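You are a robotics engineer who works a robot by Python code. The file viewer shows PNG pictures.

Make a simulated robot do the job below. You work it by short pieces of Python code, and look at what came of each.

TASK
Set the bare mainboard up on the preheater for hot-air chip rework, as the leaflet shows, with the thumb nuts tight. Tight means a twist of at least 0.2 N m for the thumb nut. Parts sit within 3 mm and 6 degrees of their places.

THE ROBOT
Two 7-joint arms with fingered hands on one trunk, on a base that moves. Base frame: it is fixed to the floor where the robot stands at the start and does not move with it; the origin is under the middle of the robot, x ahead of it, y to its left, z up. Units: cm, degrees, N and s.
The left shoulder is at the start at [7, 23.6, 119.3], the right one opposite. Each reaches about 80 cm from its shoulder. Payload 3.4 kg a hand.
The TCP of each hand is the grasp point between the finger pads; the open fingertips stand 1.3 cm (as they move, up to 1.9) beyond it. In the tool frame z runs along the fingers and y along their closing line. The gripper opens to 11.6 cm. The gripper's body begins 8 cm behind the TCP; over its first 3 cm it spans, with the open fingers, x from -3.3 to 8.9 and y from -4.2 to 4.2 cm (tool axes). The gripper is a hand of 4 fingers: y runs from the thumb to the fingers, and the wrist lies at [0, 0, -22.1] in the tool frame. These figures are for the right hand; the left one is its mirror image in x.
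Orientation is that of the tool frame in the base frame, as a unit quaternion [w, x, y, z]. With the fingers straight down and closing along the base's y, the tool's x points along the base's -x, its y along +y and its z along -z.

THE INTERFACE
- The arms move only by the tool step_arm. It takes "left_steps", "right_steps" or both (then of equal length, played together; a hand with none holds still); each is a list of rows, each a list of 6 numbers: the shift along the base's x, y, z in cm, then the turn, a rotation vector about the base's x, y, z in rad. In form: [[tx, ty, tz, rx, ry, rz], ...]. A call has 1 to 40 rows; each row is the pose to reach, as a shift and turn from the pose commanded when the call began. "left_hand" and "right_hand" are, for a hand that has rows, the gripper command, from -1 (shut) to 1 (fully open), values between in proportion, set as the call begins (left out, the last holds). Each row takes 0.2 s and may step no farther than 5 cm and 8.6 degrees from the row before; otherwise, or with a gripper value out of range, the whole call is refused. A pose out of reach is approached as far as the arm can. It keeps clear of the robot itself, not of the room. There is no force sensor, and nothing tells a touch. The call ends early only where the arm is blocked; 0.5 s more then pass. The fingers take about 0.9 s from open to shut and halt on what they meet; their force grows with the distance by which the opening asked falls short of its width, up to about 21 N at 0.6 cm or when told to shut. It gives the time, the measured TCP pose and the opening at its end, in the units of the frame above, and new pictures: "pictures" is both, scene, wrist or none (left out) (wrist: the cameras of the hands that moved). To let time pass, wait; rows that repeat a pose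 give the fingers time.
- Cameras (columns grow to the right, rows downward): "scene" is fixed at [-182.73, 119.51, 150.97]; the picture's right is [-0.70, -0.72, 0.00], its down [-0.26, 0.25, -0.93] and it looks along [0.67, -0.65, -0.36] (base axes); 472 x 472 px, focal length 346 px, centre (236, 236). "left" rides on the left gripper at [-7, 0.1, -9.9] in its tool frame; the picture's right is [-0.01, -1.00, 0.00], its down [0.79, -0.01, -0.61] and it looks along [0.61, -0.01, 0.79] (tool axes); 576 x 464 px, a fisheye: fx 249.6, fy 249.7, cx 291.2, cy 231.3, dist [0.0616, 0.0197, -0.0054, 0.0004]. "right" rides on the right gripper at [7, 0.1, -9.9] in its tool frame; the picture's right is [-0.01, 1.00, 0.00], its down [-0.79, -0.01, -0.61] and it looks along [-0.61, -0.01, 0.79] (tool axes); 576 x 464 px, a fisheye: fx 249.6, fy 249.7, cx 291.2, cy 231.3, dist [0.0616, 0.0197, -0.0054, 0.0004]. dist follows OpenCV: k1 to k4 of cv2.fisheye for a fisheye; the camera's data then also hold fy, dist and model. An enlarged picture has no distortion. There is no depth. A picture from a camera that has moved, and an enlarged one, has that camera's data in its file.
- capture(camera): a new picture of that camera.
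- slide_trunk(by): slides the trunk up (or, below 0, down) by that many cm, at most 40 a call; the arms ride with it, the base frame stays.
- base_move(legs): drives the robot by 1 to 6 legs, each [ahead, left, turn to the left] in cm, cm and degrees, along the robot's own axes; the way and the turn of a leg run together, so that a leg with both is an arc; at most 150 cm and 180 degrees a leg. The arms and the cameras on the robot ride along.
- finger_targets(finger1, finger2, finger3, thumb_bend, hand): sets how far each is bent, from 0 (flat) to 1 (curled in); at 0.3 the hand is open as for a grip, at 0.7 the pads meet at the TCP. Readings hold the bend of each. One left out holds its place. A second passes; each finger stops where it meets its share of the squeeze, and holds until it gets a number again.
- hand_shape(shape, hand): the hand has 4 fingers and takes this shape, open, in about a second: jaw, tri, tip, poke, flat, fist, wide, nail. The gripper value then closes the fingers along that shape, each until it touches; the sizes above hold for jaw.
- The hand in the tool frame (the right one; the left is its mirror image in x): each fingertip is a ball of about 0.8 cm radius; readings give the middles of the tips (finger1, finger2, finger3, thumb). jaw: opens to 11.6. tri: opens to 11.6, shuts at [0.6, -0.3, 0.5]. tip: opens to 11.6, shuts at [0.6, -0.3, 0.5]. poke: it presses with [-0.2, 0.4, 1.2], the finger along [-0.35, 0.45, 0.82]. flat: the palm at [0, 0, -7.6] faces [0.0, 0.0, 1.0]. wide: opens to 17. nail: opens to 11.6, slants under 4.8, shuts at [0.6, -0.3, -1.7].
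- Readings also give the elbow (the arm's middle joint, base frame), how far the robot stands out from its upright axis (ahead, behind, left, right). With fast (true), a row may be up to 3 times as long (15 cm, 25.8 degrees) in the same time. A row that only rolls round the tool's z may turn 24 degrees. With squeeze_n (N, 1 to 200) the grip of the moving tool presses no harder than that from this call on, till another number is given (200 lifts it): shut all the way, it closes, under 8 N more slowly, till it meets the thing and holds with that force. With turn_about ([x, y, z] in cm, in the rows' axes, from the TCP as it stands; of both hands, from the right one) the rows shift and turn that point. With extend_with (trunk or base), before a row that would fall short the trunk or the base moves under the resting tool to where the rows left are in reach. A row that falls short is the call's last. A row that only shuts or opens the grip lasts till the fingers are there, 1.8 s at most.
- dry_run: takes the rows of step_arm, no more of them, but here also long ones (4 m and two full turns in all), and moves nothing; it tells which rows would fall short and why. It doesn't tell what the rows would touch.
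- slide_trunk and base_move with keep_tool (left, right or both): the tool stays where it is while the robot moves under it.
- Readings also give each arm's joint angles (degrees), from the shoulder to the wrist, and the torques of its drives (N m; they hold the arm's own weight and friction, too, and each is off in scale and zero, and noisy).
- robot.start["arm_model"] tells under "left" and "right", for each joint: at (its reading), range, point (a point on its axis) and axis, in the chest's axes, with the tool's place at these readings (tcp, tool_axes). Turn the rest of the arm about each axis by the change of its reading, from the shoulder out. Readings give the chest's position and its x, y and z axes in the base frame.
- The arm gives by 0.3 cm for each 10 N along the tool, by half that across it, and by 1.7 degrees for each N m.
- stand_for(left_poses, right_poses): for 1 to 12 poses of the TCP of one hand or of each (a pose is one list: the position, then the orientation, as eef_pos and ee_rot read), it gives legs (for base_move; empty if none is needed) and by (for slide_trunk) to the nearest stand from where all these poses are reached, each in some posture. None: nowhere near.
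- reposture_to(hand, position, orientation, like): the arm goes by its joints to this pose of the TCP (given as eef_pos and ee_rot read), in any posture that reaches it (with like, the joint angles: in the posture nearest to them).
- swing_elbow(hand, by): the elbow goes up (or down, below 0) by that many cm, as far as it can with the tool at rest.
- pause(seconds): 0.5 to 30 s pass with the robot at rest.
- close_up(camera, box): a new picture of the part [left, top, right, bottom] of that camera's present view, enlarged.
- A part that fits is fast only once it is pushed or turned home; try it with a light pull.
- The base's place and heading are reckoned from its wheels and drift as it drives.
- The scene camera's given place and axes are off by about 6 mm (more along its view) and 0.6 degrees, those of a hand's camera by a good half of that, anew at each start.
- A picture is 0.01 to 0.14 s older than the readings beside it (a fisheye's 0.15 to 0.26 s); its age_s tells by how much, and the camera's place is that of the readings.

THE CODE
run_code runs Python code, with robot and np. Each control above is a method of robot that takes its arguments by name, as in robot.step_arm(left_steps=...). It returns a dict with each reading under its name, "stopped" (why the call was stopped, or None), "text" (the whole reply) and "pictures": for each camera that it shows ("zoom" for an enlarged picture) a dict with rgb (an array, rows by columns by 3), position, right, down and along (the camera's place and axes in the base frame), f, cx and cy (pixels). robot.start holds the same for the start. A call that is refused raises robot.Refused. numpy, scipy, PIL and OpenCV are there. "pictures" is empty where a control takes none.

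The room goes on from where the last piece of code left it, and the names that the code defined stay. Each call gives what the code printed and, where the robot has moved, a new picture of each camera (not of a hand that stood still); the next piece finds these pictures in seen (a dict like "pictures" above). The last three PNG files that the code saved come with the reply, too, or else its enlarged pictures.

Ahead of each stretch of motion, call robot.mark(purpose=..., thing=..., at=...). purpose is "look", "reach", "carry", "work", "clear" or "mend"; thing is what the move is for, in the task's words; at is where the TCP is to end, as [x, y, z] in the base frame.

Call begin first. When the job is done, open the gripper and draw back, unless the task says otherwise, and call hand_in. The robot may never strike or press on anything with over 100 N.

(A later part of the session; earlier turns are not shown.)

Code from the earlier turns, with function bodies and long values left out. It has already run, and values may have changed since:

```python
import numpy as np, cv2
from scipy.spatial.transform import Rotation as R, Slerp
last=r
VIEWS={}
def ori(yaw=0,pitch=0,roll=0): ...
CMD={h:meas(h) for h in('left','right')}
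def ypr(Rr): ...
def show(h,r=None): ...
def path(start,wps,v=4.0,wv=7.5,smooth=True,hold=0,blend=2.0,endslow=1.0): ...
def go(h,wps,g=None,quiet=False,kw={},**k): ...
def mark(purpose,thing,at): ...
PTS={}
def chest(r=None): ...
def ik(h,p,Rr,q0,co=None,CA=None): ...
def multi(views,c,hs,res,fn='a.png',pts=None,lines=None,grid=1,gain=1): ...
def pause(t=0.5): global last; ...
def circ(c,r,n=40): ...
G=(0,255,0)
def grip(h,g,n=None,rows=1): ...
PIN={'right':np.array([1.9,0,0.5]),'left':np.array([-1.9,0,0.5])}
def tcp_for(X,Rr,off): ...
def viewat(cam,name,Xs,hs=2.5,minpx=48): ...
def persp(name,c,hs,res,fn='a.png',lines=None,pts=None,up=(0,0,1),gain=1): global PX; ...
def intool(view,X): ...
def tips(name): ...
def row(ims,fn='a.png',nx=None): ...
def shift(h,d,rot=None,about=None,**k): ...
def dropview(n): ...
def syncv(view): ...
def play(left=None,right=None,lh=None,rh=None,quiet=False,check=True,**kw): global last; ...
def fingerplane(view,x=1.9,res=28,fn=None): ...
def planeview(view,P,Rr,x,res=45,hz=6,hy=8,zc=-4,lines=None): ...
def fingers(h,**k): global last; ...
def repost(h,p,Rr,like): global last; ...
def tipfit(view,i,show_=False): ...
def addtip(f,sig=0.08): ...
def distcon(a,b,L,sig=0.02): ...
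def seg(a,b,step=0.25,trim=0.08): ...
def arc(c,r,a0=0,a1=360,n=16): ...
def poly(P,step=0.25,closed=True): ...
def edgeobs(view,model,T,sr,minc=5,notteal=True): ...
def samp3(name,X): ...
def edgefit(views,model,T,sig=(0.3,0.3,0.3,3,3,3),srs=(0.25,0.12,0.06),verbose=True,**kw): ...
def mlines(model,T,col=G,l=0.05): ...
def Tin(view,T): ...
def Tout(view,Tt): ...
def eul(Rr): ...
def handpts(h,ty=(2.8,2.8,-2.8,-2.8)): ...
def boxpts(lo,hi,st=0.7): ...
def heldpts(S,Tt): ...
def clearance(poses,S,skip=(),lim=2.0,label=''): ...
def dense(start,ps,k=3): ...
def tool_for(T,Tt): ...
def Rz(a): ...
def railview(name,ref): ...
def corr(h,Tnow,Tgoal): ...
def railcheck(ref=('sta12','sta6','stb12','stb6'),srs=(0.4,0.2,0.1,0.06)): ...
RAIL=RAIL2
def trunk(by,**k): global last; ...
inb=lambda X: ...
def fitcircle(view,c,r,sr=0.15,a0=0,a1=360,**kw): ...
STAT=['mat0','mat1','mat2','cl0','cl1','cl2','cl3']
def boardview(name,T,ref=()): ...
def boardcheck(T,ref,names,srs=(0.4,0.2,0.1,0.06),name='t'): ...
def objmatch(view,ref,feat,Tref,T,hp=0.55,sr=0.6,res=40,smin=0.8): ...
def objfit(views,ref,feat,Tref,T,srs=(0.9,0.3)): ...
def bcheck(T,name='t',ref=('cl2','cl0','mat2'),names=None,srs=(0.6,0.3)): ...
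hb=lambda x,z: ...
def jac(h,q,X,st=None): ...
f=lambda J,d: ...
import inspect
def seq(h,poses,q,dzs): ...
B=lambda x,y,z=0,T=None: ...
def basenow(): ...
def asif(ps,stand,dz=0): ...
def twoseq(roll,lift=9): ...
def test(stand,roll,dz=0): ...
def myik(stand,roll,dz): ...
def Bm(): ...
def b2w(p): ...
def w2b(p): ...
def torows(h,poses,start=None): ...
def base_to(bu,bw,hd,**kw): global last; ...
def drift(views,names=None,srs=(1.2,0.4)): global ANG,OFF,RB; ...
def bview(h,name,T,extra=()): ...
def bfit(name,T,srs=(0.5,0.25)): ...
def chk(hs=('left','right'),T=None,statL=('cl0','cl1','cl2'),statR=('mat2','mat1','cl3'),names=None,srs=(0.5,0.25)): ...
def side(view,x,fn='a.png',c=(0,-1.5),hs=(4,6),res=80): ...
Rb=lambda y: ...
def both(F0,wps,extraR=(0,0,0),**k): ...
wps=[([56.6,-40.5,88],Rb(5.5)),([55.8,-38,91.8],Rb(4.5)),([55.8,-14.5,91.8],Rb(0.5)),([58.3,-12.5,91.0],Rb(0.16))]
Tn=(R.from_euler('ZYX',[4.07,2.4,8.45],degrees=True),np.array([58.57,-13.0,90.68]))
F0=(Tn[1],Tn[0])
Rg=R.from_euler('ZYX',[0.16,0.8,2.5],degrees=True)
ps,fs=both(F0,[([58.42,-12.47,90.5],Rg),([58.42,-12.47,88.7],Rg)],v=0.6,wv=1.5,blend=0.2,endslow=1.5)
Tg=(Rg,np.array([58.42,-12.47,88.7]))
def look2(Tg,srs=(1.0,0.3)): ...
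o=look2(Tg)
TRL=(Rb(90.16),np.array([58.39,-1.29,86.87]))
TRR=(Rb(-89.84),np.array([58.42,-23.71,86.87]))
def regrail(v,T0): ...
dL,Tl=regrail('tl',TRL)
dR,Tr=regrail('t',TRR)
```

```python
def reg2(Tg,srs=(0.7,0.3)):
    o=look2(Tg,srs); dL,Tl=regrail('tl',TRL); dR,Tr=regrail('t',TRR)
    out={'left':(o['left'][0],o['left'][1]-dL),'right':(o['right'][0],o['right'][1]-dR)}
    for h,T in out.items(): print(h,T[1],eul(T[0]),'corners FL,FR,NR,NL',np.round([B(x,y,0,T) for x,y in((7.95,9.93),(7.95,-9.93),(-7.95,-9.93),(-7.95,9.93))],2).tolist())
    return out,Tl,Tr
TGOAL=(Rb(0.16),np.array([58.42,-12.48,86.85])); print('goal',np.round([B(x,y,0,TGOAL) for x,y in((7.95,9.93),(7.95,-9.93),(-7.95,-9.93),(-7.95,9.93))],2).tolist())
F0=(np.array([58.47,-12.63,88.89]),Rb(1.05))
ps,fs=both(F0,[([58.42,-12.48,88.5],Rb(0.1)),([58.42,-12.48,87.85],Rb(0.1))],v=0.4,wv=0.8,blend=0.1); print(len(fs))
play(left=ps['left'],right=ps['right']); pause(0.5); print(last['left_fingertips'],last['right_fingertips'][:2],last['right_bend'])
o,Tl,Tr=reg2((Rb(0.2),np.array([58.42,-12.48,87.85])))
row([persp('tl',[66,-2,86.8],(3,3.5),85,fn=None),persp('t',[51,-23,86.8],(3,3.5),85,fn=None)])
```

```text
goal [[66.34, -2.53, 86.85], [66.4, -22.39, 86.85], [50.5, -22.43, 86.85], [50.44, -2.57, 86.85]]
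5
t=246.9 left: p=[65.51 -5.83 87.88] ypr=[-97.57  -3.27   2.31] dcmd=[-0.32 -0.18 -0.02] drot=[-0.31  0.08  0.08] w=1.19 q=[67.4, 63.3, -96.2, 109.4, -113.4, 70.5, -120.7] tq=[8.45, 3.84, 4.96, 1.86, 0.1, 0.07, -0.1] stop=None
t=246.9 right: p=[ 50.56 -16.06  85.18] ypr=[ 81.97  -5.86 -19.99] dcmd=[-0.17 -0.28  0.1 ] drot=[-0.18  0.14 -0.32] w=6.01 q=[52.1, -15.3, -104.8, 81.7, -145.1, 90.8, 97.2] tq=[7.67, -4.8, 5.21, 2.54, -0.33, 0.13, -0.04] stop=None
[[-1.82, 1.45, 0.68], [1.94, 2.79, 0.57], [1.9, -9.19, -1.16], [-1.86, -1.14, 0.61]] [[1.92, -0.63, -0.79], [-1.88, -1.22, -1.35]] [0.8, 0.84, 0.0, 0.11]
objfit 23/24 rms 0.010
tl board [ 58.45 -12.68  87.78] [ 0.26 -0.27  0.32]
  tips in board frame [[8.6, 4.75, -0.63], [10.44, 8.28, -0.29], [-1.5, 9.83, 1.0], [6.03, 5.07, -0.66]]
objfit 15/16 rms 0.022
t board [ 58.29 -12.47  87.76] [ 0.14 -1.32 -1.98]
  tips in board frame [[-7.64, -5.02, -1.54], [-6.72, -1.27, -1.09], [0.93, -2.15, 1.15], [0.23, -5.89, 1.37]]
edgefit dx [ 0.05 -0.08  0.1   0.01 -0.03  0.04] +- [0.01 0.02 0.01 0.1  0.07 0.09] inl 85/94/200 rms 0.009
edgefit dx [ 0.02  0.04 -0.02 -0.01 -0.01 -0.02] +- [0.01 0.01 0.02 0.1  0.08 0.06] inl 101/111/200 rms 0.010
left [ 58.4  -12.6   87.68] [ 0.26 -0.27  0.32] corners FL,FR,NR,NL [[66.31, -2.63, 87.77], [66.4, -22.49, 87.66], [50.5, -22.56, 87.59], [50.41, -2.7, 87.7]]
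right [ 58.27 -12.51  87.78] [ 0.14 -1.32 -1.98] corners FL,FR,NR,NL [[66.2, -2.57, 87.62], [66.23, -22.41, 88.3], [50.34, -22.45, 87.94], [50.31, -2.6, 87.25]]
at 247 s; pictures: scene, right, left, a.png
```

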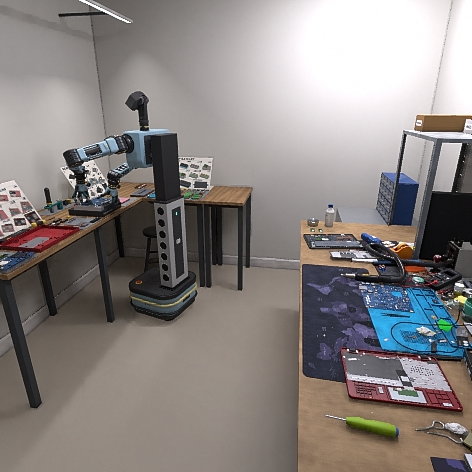

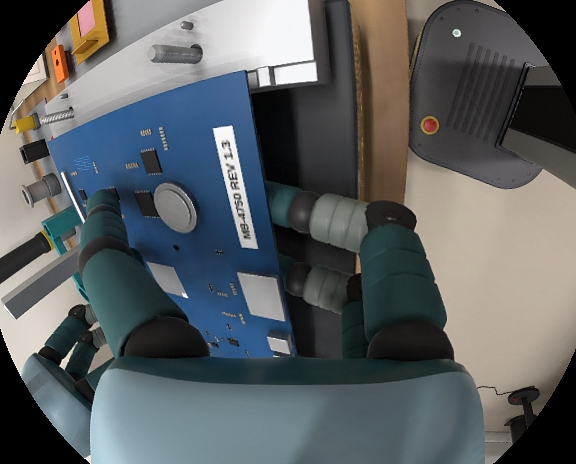

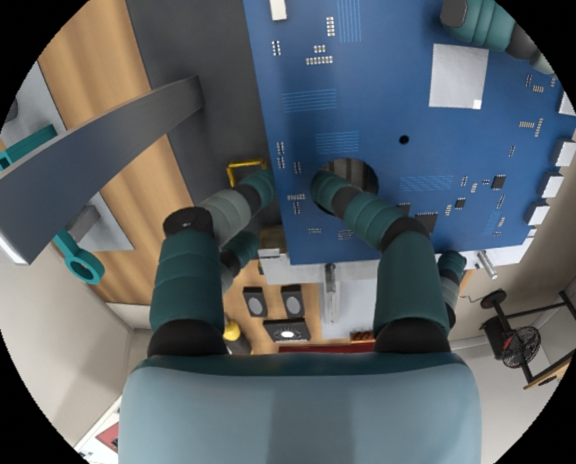

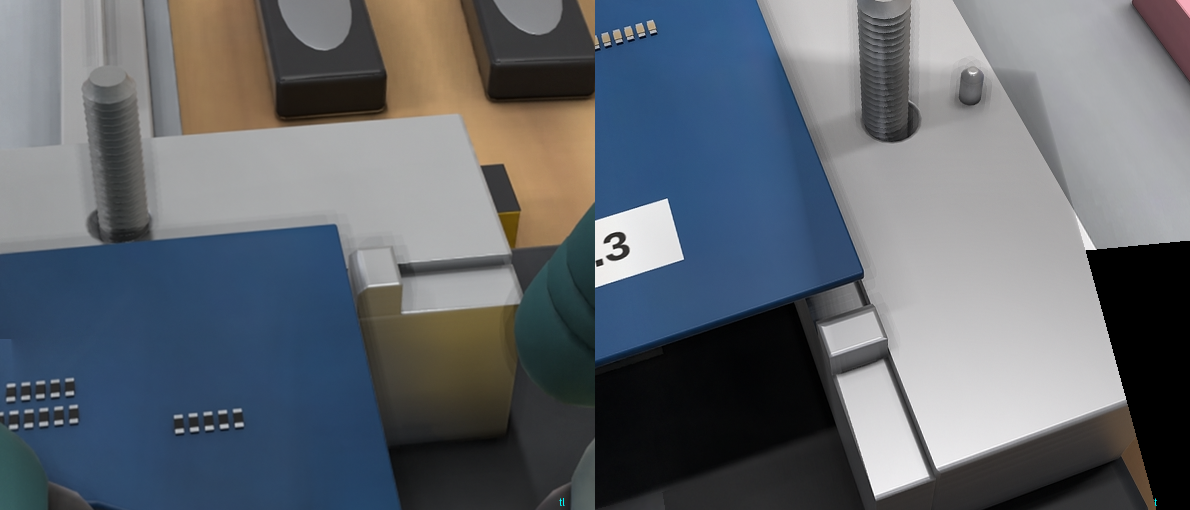

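```python
PL,QL=CMD['left']; PR,QR=CMD['right']; c=np.array([0.07,0.08,0])
zs=[0.1,0.35,0.6,0.8,0.92,0.95]
psL=[(PL+c*min(1,(i+1)/2)-[0,0,z],QL) for i,z in enumerate(zs)]
psR=[(PR+c*min(1,(i+1)/2)-[0,0,z*1.2],QR) for i,z in enumerate(zs)]
e=psR[-1][0]; psR+=[(e+[-x,0,0],QR) for x in(0.3,0.9,1.7,2.3,2.7,2.8)]
play(left=psL,right=psR); pause(0.5); print(last['left_fingertips'],last['right_fingertips'][:2],last['right_bend'])
o,Tl,Tr=reg2(TGOAL)
row([persp('tl',[66,-2,86.8],(3,3.5),85,fn=None),persp('t',[51,-23,86.8],(3,3.5),85,fn=None)])
```

```text
t=250.2 left: p=[65.66 -5.71 86.93] ypr=[-97.48  -3.31   2.16] dcmd=[-0.24 -0.13 -0.02] drot=[-0.25  0.23  0.18] w=1.09 q=[66.5, 62.8, -96.6, 108.0, -114.0, 69.2, -121.1] tq=[8.25, 3.13, 4.37, 1.95, 0.22, 0.25, -0.13] stop=None
t=250.2 right: p=[ 48.02 -15.79  84.1 ] ypr=[ 82.12  -5.88 -19.98] dcmd=[ 0.02 -0.09  0.16] drot=[-0.21  0.16 -0.17] w=6.38 q=[49.9, -15.1, -107.5, 84.0, -146.8, 91.7, 100.7] tq=[7.33, -4.82, 4.75, 2.49, -0.18, 0.17, -0.13] stop=None
[[-1.86, 1.32, 0.72], [1.94, 2.79, 0.57], [1.9, -9.19, -1.16], [-1.85, -1.42, 0.43]] [[1.9, -1.2, -1.38], [-1.86, -1.24, -1.35]] [0.84, 0.84, 0.0, 0.11]
objfit 21/21 rms 0.008
tl board [ 58.38 -12.5   86.96] [ 0.4   0.05 -0.08]
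  tips in board frame [[8.6, 4.82, -0.83], [10.56, 8.36, -0.39], [-1.38, 9.9, 0.84], [5.87, 5.19, -0.65]]
objfit 10/11 rms 0.017
t board [ 58.43 -12.58  86.98] [ 0.46 -0.11  0.12]
  tips in board frame [[-9.97, -4.97, -1.09], [-9.38, -1.27, -1.49], [-1.81, -2.07, 0.93], [-2.42, -5.72, 1.3]]
edgefit dx [-0.08 -0.01  0.01  0.02 -0.07  0.09] +- [0.01 0.02 0.01 0.1  0.06 0.09] inl 95/103/200 rms 0.009
edgefit dx [ 0.1  -0.15  0.04  0.01  0.02  0.07] +- [0.02 0.01 0.02 0.1  0.07 0.05] inl 117/127/200 rms 0.008
left [ 58.47 -12.49  86.95] [ 0.4   0.05 -0.08] corners FL,FR,NR,NL [[66.35, -2.5, 86.93], [66.48, -22.36, 86.95], [50.58, -22.47, 86.97], [50.45, -2.61, 86.94]]
right [ 58.33 -12.43  86.94] [ 0.46 -0.11  0.12] corners FL,FR,NR,NL [[66.2, -2.44, 86.98], [66.36, -22.3, 86.94], [50.46, -22.43, 86.91], [50.3, -2.57, 86.95]]
at 251 s; pictures: scene, right, left, a.png
```

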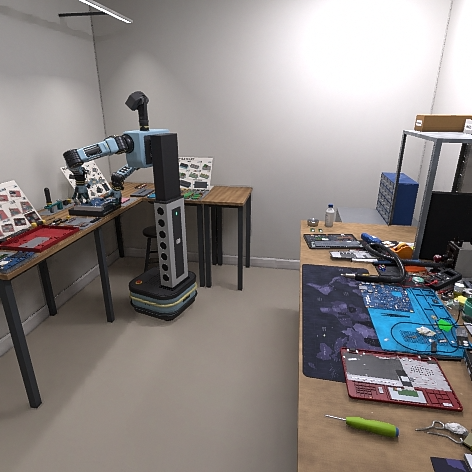

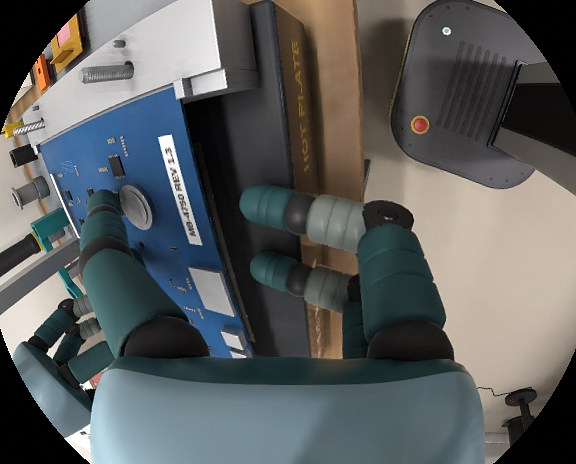

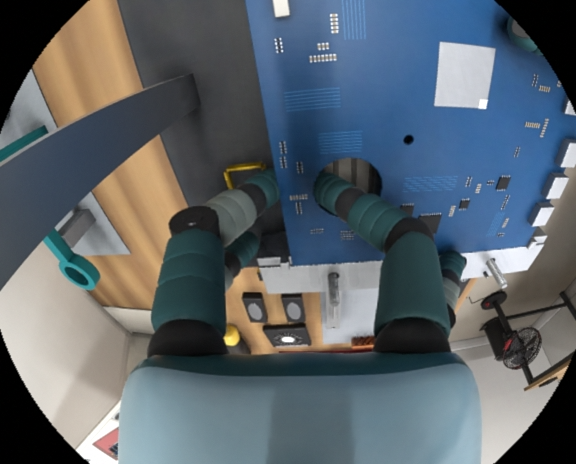

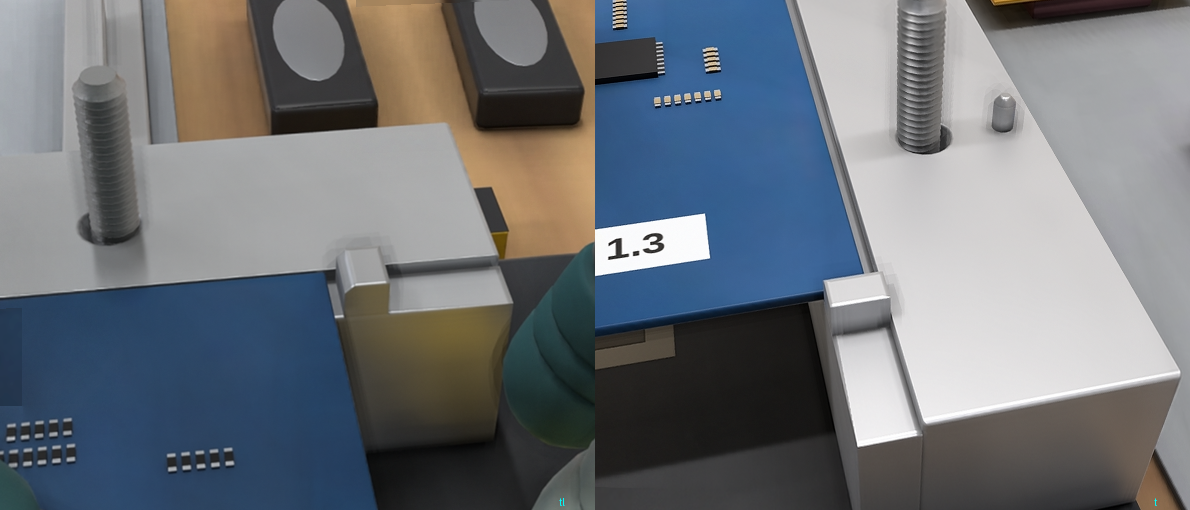

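```python
PL,QL=CMD['left']; PR,QR=CMD['right']
mark('clear','mainboard',PL+[-1,1,10])
fingers('left',finger1=0.6,thumb_bend=0.615)
psL=path(CMD['left'],[(PL+[0,-0.1,2.2],QL),(PL+[-0.5,0.5,6.5],QL)],v=1.0,blend=0.5)
psR=path(CMD['right'],[(PR+[-0.7,0,3],QR),(PR+[-1,-2,8],ori(85,0,-8))],v=1.3,wv=4)
play(left=psL,right=psR); pause(0.5)
o,Tl,Tr=reg2(TGOAL)
row([persp('tl',[66,-2,86.8],(3,3.5),85,fn=None),persp('t',[51,-23,86.8],(3,3.5),85,fn=None),persp('tl',[51,-3,86.8],(3,3.5),85,fn=None),persp('t',[66,-22,86.8],(3,3.5),85,fn=None)],nx=2)
```

```text
left [[-1.84, 2.08, 0.5], [1.94, 2.79, 0.57], [1.9, -9.19, -1.16], [-1.83, -2.11, 0.56]] [0.61, 0.56, 0.0, 0.61] 2.62 None
t=254.4 left: p=[65.14 -5.33 93.46] ypr=[-97.57  -3.11   2.28] dcmd=[-0.25 -0.25  0.01] drot=[-0.46  0.14  0.08] w=2.89 q=[71.7, 68.7, -92.3, 116.4, -108.8, 77.2, -121.8] tq=[8.77, 2.68, 5.2, 0.98, -0.05, 0.11, -0.1] stop=None
t=254.4 right: p=[ 46.93 -17.89  91.99] ypr=[85.15 -0.39 -7.88] dcmd=[-0.07 -0.18  0.05] drot=[-0.38  0.15  0.15] w=6.38 q=[54.9, -5.0, -93.3, 101.2, -132.4, 97.5, 93.9] tq=[9.12, -3.27, 5.59, 2.23, -0.02, -0.13, -0.11] stop=None
objfit 29/29 rms 0.009
tl board [ 58.39 -12.46  86.94] [ 0.2  -0.01 -0.08]
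  tips in board frame [[8.96, 5.02, 6.0], [10.03, 8.82, 6.1], [-1.91, 10.36, 7.34], [4.67, 5.78, 5.69]]
objfit 29/29 rms 0.015
t board [ 58.53 -12.55  86.93] [ 0.28 -0.07  0.04]
  tips in board frame [[-10.54, -7.14, 6.58], [-10.15, -3.4, 6.53], [-2.22, -4.06, 7.33], [-2.69, -7.87, 7.44]]
edgefit dx [-0.03  0.04 -0.04  0.   -0.05 -0.05] +- [0.01 0.01 0.01 0.1  0.08 0.08] inl 90/106/200 rms 0.011
edgefit dx [ 0.2  -0.13 -0.05  0.    0.01 -0.05] +- [0.01 0.   0.02 0.1  0.09 0.04] inl 111/120/200 rms 0.010
left [ 58.42 -12.49  86.98] [ 0.2  -0.01 -0.08] corners FL,FR,NR,NL [[66.34, -2.54, 86.97], [66.41, -22.4, 87.0], [50.51, -22.45, 86.99], [50.44, -2.59, 86.97]]
right [ 58.33 -12.42  86.98] [ 0.28 -0.07  0.04] corners FL,FR,NR,NL [[66.23, -2.45, 86.99], [66.33, -22.31, 86.98], [50.43, -22.39, 86.96], [50.33, -2.53, 86.97]]
at 255 s; pictures: scene, right, left, a.png
```

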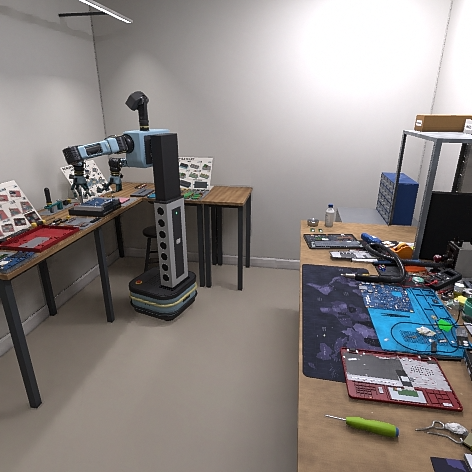

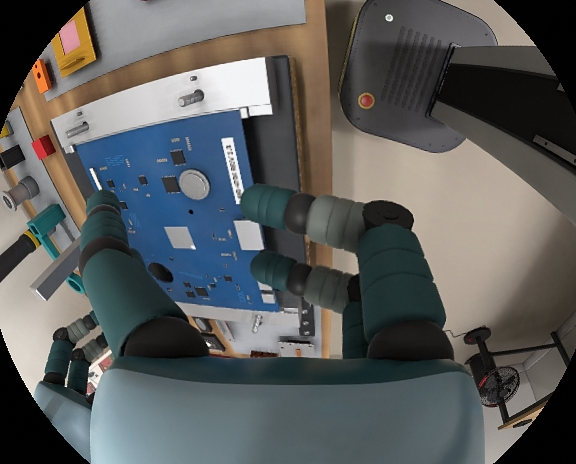

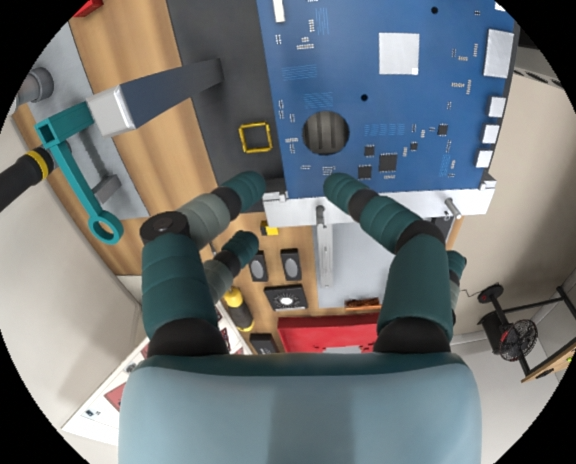

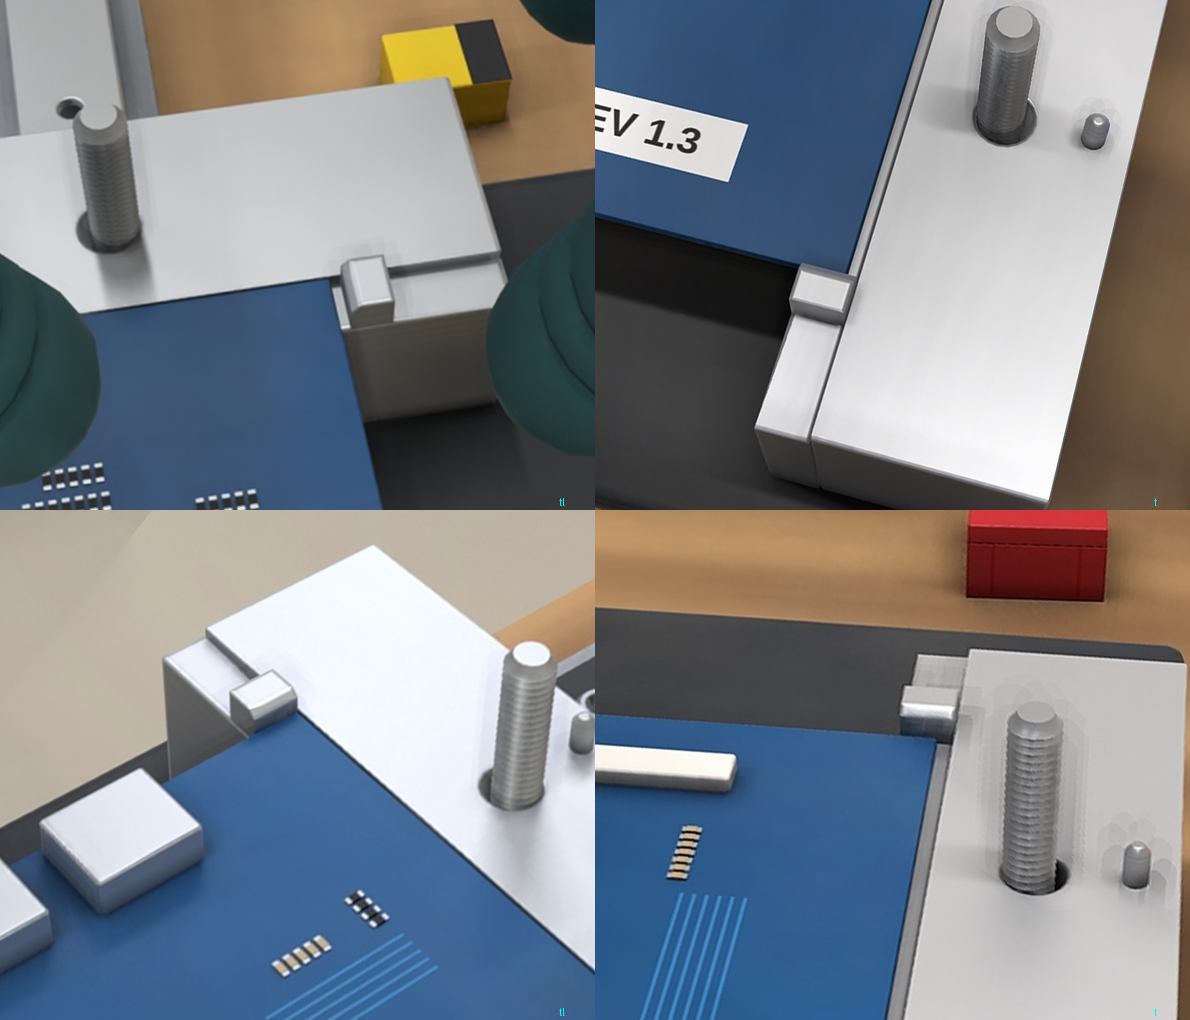

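```python
import copy
VIEWS['L14']=VIEWS['tl']; VIEWS['R21']=VIEWS['t']
VIEWS['L14']['d']=np.r_[-(Tl[1]-TRL[1]),0,0,0]; VIEWS['R21']['d']=np.r_[-(Tr[1]-TRR[1]),0,0,0]
TBS=(Rb(0.22),np.array([58.40,-12.47,86.95]))
print(PIN)
multi(['R2','R3','R13','R14','L12','L2'],[75.9,-45.6,81.7],(2,5.2),58,fn='a.png')
def reach(h,stand,dz,p,yaws,q0):
    co,CA=chest(); out=[]; q=np.array(q0,float)
    for y in yaws:
        (pp,Rr),=asif([(p,ori(y))],stand,dz); q,e=ik(h,pp,Rr,q,co,CA); out.append((y,np.round(q).astype(int).tolist(),round(e,2)))
    return out
for stand in[(26,-21.5,10),(26,-21.5,22),(26,-21.5,32)]:
    print(stand)
    for nm,p in dict(cl=(75.9,-48.5,82),nut=(67.4,-45,82),NR=(53,-23.6,88),FR=(64,-23.6,88),NL=(52.9,-1.3,88),FL=(63.9,-1.3,88),sleeve=(91.5,-23,83),gun=(94.7,-8.7,90)).items():
        print('  ',nm,reach('right',stand,0,p,[90],[55,45,-92,110,-115,75,70]))
```

```text
{'right': array([1.9, 0. , 0.5]), 'left': array([-1.9,  0. ,  0.5])}
(26, -21.5, 10)
   cl [(90, [56, 61, -88, 87, -106, 62, 40], 0.0)]
   nut [(90, [53, 68, -92, 108, -117, 61, 58], 0.0)]
   NR [(90, [51, 36, -94, 127, -131, 88, 103], 0.0)]
   FR [(90, [59, 36, -90, 110, -120, 82, 86], 0.0)]
   NL [(90, [55, -11, -93, 79, -124, 88, 102], 0.0)]
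   FL [(90, [62, -12, -90, 60, -117, 82, 84], 0.0)]
   sleeve [(90, [68, -4, -89, 11, -98, 65, 26], 3.57)]
   gun [(90, [75, -14, -93, 11, -95, 66, 37], 8.9)]
(26, -21.5, 22)
   cl [(90, [52, 80, -92, 97, -103, 52, 43], 0.0)]
   nut [(90, [49, 85, -96, 116, -118, 51, 63], 0.0)]
   NR [(90, [47, 49, -93, 136, -135, 86, 111], 0.0)]
   FR [(90, [56, 53, -89, 121, -122, 79, 93], 0.0)]
   NL [(90, [55, 2, -90, 91, -125, 89, 111], 0.0)]
   FL [(90, [62, 6, -88, 78, -118, 83, 95], 0.0)]
   sleeve [(90, [65, 14, -80, 22, -103, 69, 30], 0.01)]
   gun [(90, [75, -2, -86, 11, -98, 70, 37], 4.88)]
(26, -21.5, 32)
   cl [(90, [50, 94, -99, 102, -100, 42, 44], 0.0)]
   nut [(90, [47, 98, -103, 120, -121, 41, 68], 0.0)]
   NR [(90, [41, 60, -92, 142, -140, 83, 117], 0.19)]
   FR [(90, [53, 67, -89, 130, -123, 74, 99], 0.0)]
   NL [(90, [54, 14, -88, 101, -126, 90, 118], 0.0)]
   FL [(90, [60, 21, -86, 90, -118, 84, 102], 0.0)]
   sleeve [(90, [60, 41, -81, 53, -102, 68, 44], 0.0)]
   gun [(90, [74, 8, -82, 11, -98, 73, 35], 1.65)]
at 255 s; pictures: a.png
```

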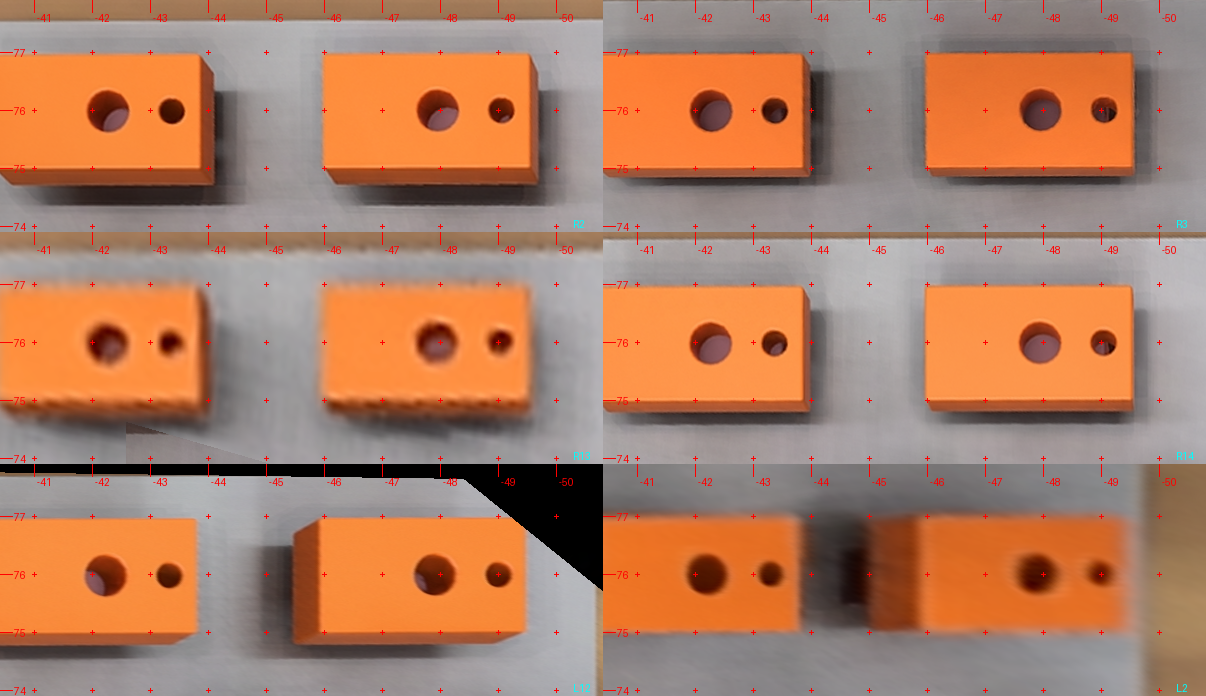

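```python
S2=(26,-21.5,20)
GW={'left':11.6,'right':17.0}
def gv(h,w): return float(np.clip(w/GW[h]*2-1,-1,1))
CL=[np.array([75.97,w,81.68]) for w in(-30.87,-36.55,-42.25,-47.93)]
(pr,Rr_),=asif([([75.97,-28.7,88.5],ori(90))],S2); (pl,Rl_),=asif([([54,19,100.5],ori(90,-15))],S2)
print(pr,ypr(Rr_),pl,ypr(Rl_))
PL,QL=CMD['left']
psL=path(CMD['left'],[(PL+[-0.8,0,4.5],ori(-75)),(PL+[-1.5,-0.5,7],ori(-10)),(pl,Rl_)],v=3,wv=8.2)
psR=path(CMD['right'],[([48,-32,93],ori(75)),(pr,Rr_)],v=2.4,wv=5)
print(len(psL),len(psR)); clearance(psL,handpts('left',(6.6,6.6,-9.2,-6.6)),label='L'); clearance(psR,handpts('right',(5,5,-9,-9)),label='R')
mark('reach','orange clamp',[75.97,-28.7,82])
play(left=psL,right=psR,lh=1.0,rh=gv('right',3.2),squeeze_n=6)
print(last['right_fingertips'],last['right_shape'],last['right_gripper_width'])
base_to(*S2); pause(0.5); show('left'); show('right')
```

```text
[ 54.54 -57.27  88.5 ] [54.73 -0.    0.  ] [ 64.15  -5.64 100.5 ] [ 54.73 -15.    -0.  ]
21 20
L clearances (cm,row): {}
R clearances (cm,row): {}
t=260.4 left: p=[ 63.94  -5.82 100.51] ypr=[ 54.8  -14.78   0.2 ] dcmd=[-0.21 -0.18  0.01] drot=[0.29 0.03 0.02] w=11.58 q=[75.2, 76.5, -83.5, 114.0, -82.1, 80.0, 15.6] tq=[7.48, 3.6, 5.47, 0.41, 0.12, -0.11, -0.14] stop=None
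t=260.4 right: p=[ 54.51 -57.37  88.67] ypr=[54.77 -0.4   0.24] dcmd=[-0.03 -0.1   0.17] drot=[-0.19  0.43  0.04] w=3.16 q=[52.9, 54.2, -73.8, 102.6, -113.7, 80.9, 67.4] tq=[10.37, 3.21, 5.62, 1.56, 0.0, -0.11, -0.11] stop=None
[[1.99, 2.43, 0.44], [-1.92, 2.39, 0.53], [-1.9, -2.42, 0.51], [1.93, -2.27, 0.49]] wide 3.16
base (np.float64(26.322230208308305), np.float64(-21.365181116579596), np.float64(21.12765291655849)) None
t=263.4 left: p=[ 53.32  19.11 100.37] ypr=[ 91.1  -14.7    0.06] dcmd=[-0.03 -0.04  0.02] drot=[0. 0. 0.] w=11.58 q=[75.3, 76.4, -83.5, 113.9, -82.1, 80.0, 15.6] tq=[8.06, 3.11, 5.53, 0.64, 0.13, -0.04, -0.09] stop=None
t=263.4 right: p=[ 76.02 -28.02  88.52] ypr=[90.94 -0.41  0.31] dcmd=[-0.04  0.08 -0.09] drot=[0. 0. 0.] w=3.16 q=[52.9, 54.1, -73.8, 102.6, -113.7, 80.9, 67.4] tq=[10.71, 3.18, 5.89, 1.64, 0.01, -0.1, -0.09] stop=None
at 263 s; pictures: scene, right, left
```

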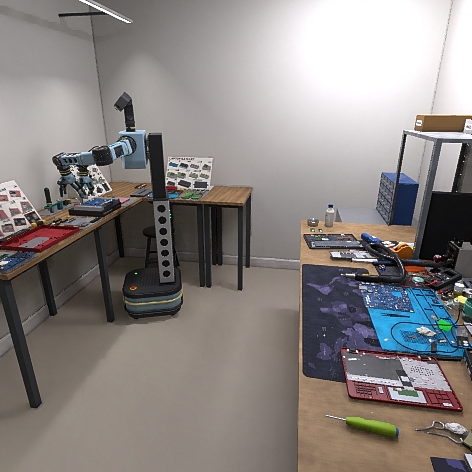

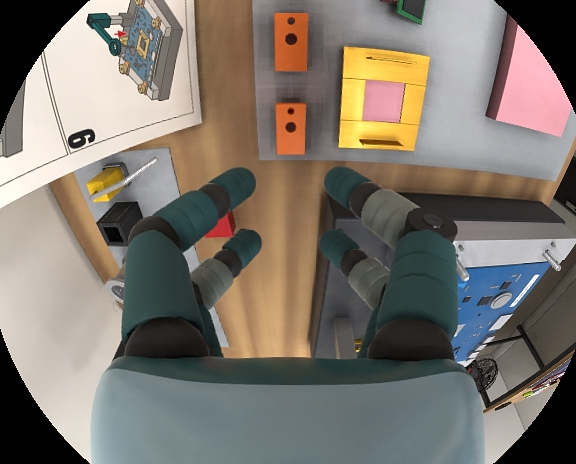

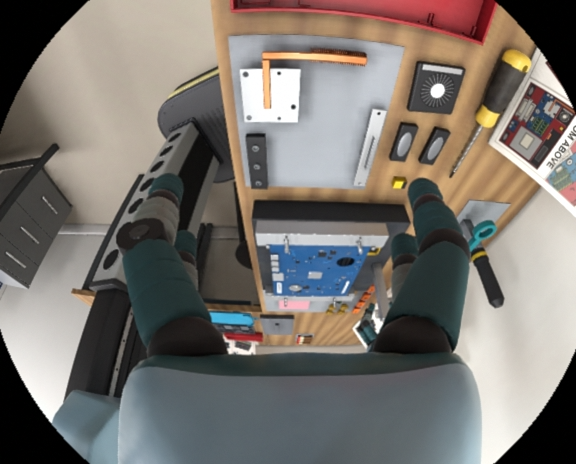

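```python
viewat('right','R22',[CL[0],CL[1],PTS['mat0'],PTS['mat3'],[69.4,-33,81.2],[68.2,-40.3,81],[82.3,-22.7,81],[91.5,-23,82],[91,-27,82],[87,-28,84],PTS['sFR'],PTS['sNR'],[56,-37,81.6],[91.7,-17.3,84]],hs=3)
viewat('left','L15',[PTS['sFL'],PTS['sNL'],PTS['sFR'],PTS['sNR'],[68,-1,86],[49,-1,86],[58,-12,87],[88.3,-1,85],[94.7,-8.7,90],[70.8,-12.5,96]],hs=3)
drift(['R22'],names=STAT+['mat3'],srs=(0.8,0.3))
dL,Tl=regrail('L15',TRL); dR,Tr=regrail('R22',TRR); print(dL,eul(Tl[0]),dR,eul(Tr[0]))
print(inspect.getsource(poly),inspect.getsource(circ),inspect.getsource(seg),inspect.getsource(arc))
multi(['R22','R14'],[73,-33,81.68],(7,7),42,fn='a.png')
```

```text
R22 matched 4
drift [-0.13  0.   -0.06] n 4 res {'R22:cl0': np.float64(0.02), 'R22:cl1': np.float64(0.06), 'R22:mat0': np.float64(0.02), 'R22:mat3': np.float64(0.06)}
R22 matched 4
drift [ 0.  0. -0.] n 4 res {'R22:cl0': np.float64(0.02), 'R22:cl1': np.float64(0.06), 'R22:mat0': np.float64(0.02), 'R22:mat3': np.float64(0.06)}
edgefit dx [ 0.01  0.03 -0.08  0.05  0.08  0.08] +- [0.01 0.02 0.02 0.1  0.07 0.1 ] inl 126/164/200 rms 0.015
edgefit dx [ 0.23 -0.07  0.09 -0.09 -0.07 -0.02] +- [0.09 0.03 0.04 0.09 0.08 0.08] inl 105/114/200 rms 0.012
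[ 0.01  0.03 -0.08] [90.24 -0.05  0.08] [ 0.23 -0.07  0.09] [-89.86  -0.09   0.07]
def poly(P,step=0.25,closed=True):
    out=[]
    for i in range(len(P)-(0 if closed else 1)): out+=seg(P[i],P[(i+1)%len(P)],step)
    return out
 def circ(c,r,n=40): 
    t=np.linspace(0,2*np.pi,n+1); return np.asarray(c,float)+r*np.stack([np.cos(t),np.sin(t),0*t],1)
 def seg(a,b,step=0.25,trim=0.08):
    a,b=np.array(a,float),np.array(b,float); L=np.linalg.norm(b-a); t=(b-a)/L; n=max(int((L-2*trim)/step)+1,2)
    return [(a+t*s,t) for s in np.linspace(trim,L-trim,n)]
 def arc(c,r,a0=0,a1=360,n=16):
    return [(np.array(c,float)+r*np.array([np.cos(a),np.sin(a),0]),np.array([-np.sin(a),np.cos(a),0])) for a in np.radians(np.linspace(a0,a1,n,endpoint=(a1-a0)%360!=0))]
at 263 s; pictures: a.png
```

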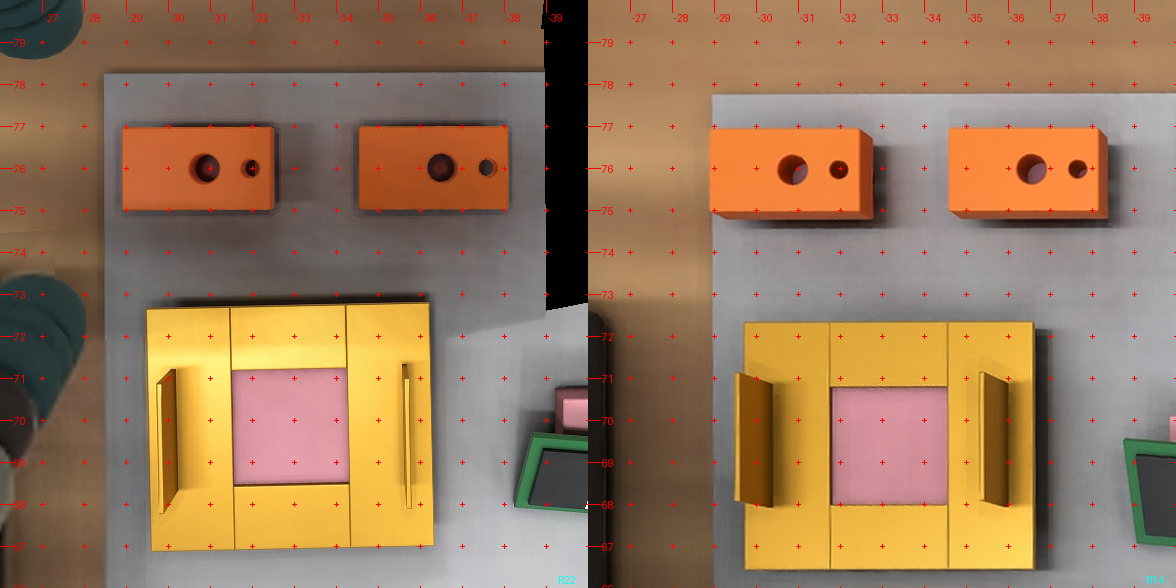

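```python
CLAMP=poly([[-1,-1.58,0],[1,-1.58,0],[1,1.96,0],[-1,1.96,0]],0.15)+arc([0,0,0],0.36,n=24)+arc([0,-1.1,0],0.22,n=16)
TC=[edgefit(['R22','R14'] if i<2 else ['R14','R3'],CLAMP,(Rb(0),CL[i]),sig=(0.2,0.2,0.05,0.05,0.05,2),srs=(0.12,0.06)) for i in range(4)]
for T in TC: print(T[1],eul(T[0]))
row([persp('R22',TC[0][1],(1.6,2.4),130,fn=None,up=(1,0,0),lines=mlines(CLAMP,TC[0])),persp('L12',TC[3][1]+[0,0.5,0],(1.6,2.4),130,fn=None,gain=1.3)])
syncv('R22')
```

```text
edgefit dx [ 0.01  0.03 -0.06  0.01  0.    0.13] +- [0.   0.01 0.01 0.05 0.05 0.22] inl 222/224/224 rms 0.012
edgefit dx [ 0.03  0.02 -0.06  0.    0.    0.08] +- [0.   0.   0.01 0.05 0.05 0.21] inl 212/224/224 rms 0.013
edgefit dx [ 0.02  0.   -0.02  0.01  0.01  0.16] +- [0.02 0.01 0.04 0.05 0.05 0.22] inl 223/224/224 rms 0.012
edgefit dx [ 0.04 -0.   -0.02  0.    0.01  0.15] +- [0.02 0.01 0.04 0.05 0.05 0.24] inl 214/224/224 rms 0.014
[ 75.98 -30.84  81.62] [0.13 0.   0.01]
[ 76.   -36.53  81.62] [0.08 0.   0.  ]
[ 75.99 -42.25  81.66] [0.16 0.01 0.01]
[ 76.01 -47.93  81.66] [0.15 0.01 0.  ]
sync right [ 76.04 -27.92  88.54] [90.78 -0.29  0.26] d [ 0.1   0.17 -0.07] [ 0.12 -0.05 -0.1 ]
at 263 s; pictures: a.png
```

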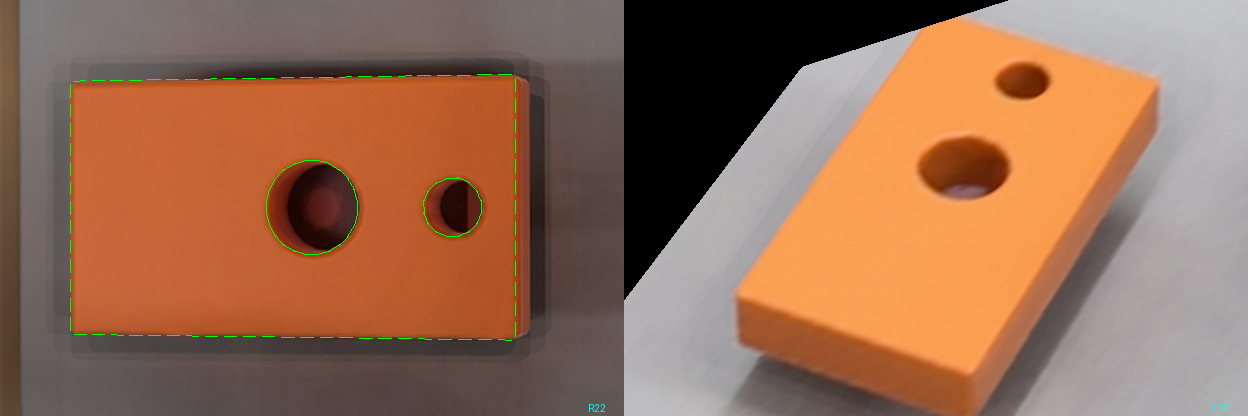

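```python
ims=[persp(v,PTS[n],(0.8,0.8),180,fn=None,lines=[(circ(PTS[n],0.21),G)]) for v,n in(('L14','sFL'),('L14','sNL'),('R21','sFR'),('R21','sNR'))]
ims+=[persp(v,T[1]+T[0].apply([1.1,y,0.25]),(0.8,0.8),180,fn=None,lines=[(circ(T[1]+T[0].apply([1.1,y,0]),0.15),G),(circ(T[1]+T[0].apply([1.1,y,0.5]),0.08),G)]) for v,T,y in(('L14',TRL,-5.5),('L14',TRL,5.5),('R21',TRR,5.5),('R21',TRR,-5.5))]
row(ims,'b.png',nx=4)
PINR=np.array([1.95,0.05,0.48])
def clampgrip(T,z=-0.16): return tcp_for(T[1]+T[0].apply([0,0.22,z]),ori(90.1),PINR),ori(90.1)
TC=[(T[0],np.r_[T[1][:2],81.64]) for T in TC]
g=clampgrip(TC[0]); mark('reach','orange clamp',g[0])
ps=path(CMD['right'],[(g[0]+[0,0,2.5],g[1]),g],v=1.6,endslow=2)
clearance(ps,handpts('right',(2.4,2.4,-2.4,-2.4)),label='R')
play(right=ps); pause(0.5)
def inhand(model,T,name='t',cam='right',pts=(),sig=(0.25,0.25,0.2,3,3,3),srs=(0.25,0.12,0.06),hs=2.5):
    viewat(cam,name,[T[1]]+list(pts),hs=hs); return edgefit(name,model,T,sig=sig,srs=srs)
T=inhand(CLAMP,TC[0],sig=(0.25,0.25,0.2,0.1,0.1,0.3)); print([T[0].inv().apply(t-T[1]) for t in tips('t')])
persp('t',T[1],(2.5,3.5),120,lines=mlines(CLAMP,T))
```

```text
R clearances (cm,row): {'pre': (0.6, 7), 'table': (0.61, 7)}
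t=265.3 right: p=[ 75.83 -28.7   82.17] ypr=[90.36 -0.26 -0.  ] dcmd=[-0.2  -0.03  0.21] drot=[-0.26 -0.    0.26] w=3.16 q=[47.5, 50.9, -76.5, 94.9, -118.6, 72.8, 65.9] tq=[10.04, 4.13, 5.36, 2.14, -0.06, -0.17, -0.17] stop=None
edgefit dx [-0.06  0.13 -0.06  0.02 -0.    0.05] +- [0.   0.02 0.04 0.1  0.1  0.2 ] inl 105/112/112 rms 0.011
[array([-2.45,  0.26,  0.04]), array([-2.42,  4.17, -0.07]), array([ 2.39,  4.15, -0.03]), array([2.25, 0.32, 0.01])]
at 266 s; pictures: scene, right, b.png, a.png
```

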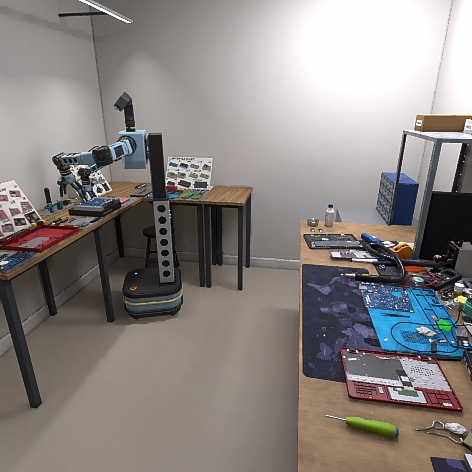

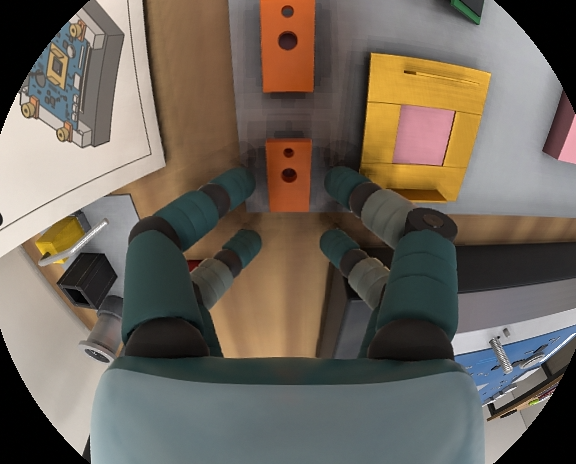

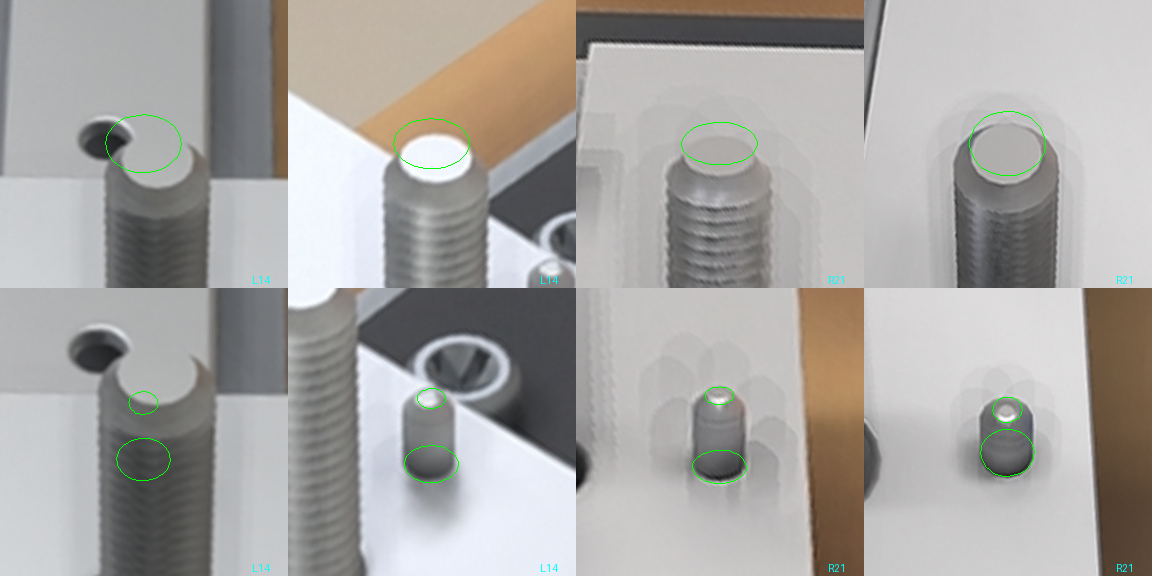

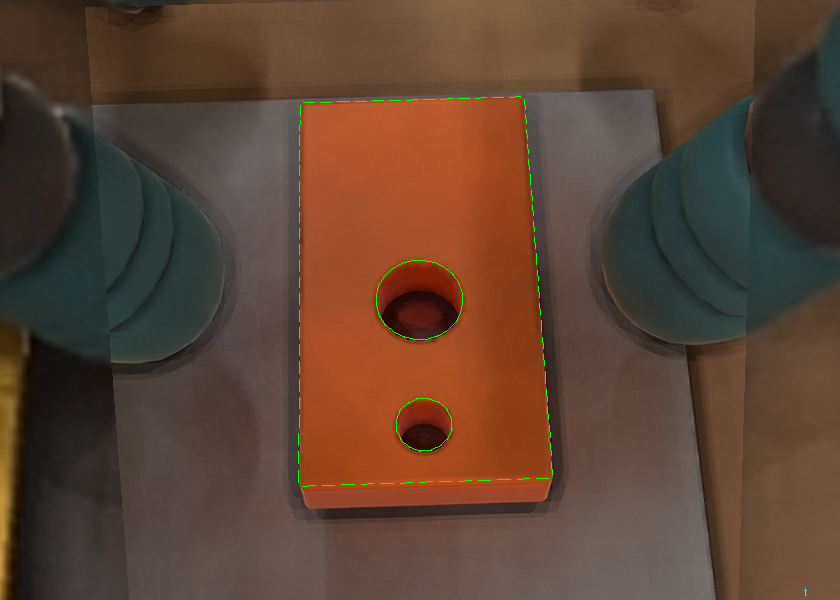

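```python
go('right',[shift('right',[0.06,-0.05,-0.17])],v=0.5,quiet=True)
grip('right',-1,6)
T0=Tin('t',T); T0=(T0[0],T0[1]+[0,0,-0.17])
ST={n:np.r_[PTS['s'+n][:2],88.97] for n in('FL','NL','FR','NR')}
def over(n,Tt,dz,yaw=None):
    yaw=(0.16 if n[1]=='R' else 180.16) if yaw is None else yaw
    return tool_for((Rb(yaw),ST[n]+[0,0,dz]),Tt)
P,Q=CMD['right']; mark('carry','orange clamp',over('FR',T0,-1.0)[0])
go('right',[(P+[0,0,2.0],Q)],v=1.0,quiet=True); pause(0.5)
viewat('right','t',[P+[0,-2,1.5]]); T=edgefit('t',CLAMP,Tout('t',T0),sig=(0.25,0.25,0.2,3,3,3)); Tc=Tin('t',T); print(Tc[1],eul(T[0]),[T[0].inv().apply(t-T[1]) for t in tips('t')])
persp('t',T[1],(2.5,3.5),120,lines=mlines(CLAMP,T))
```

```text
grip 0.96 [[1.9, 1.95, 0.46], [-1.87, 0.85, 0.46], [-1.83, -0.53, 0.51], [1.86, -1.67, 0.47]] [0.63, 0.7, 0.71, 0.65] None
edgefit dx [-0.17  0.05 -0.01  1.57 -1.1   0.2 ] +- [0.01 0.03 0.06 0.73 1.37 0.27] inl 98/101/112 rms 0.011
[2.2  0.15 0.32] [ 0.37 -1.08  1.48] [array([-1.57,  0.28, -0.01]), array([-0.56,  4.07, -0.2 ]), array([ 0.62,  4.05, -0.19]), array([ 1.5 ,  0.27, -0.17])]
at 270 s; pictures: scene, right, a.png
```

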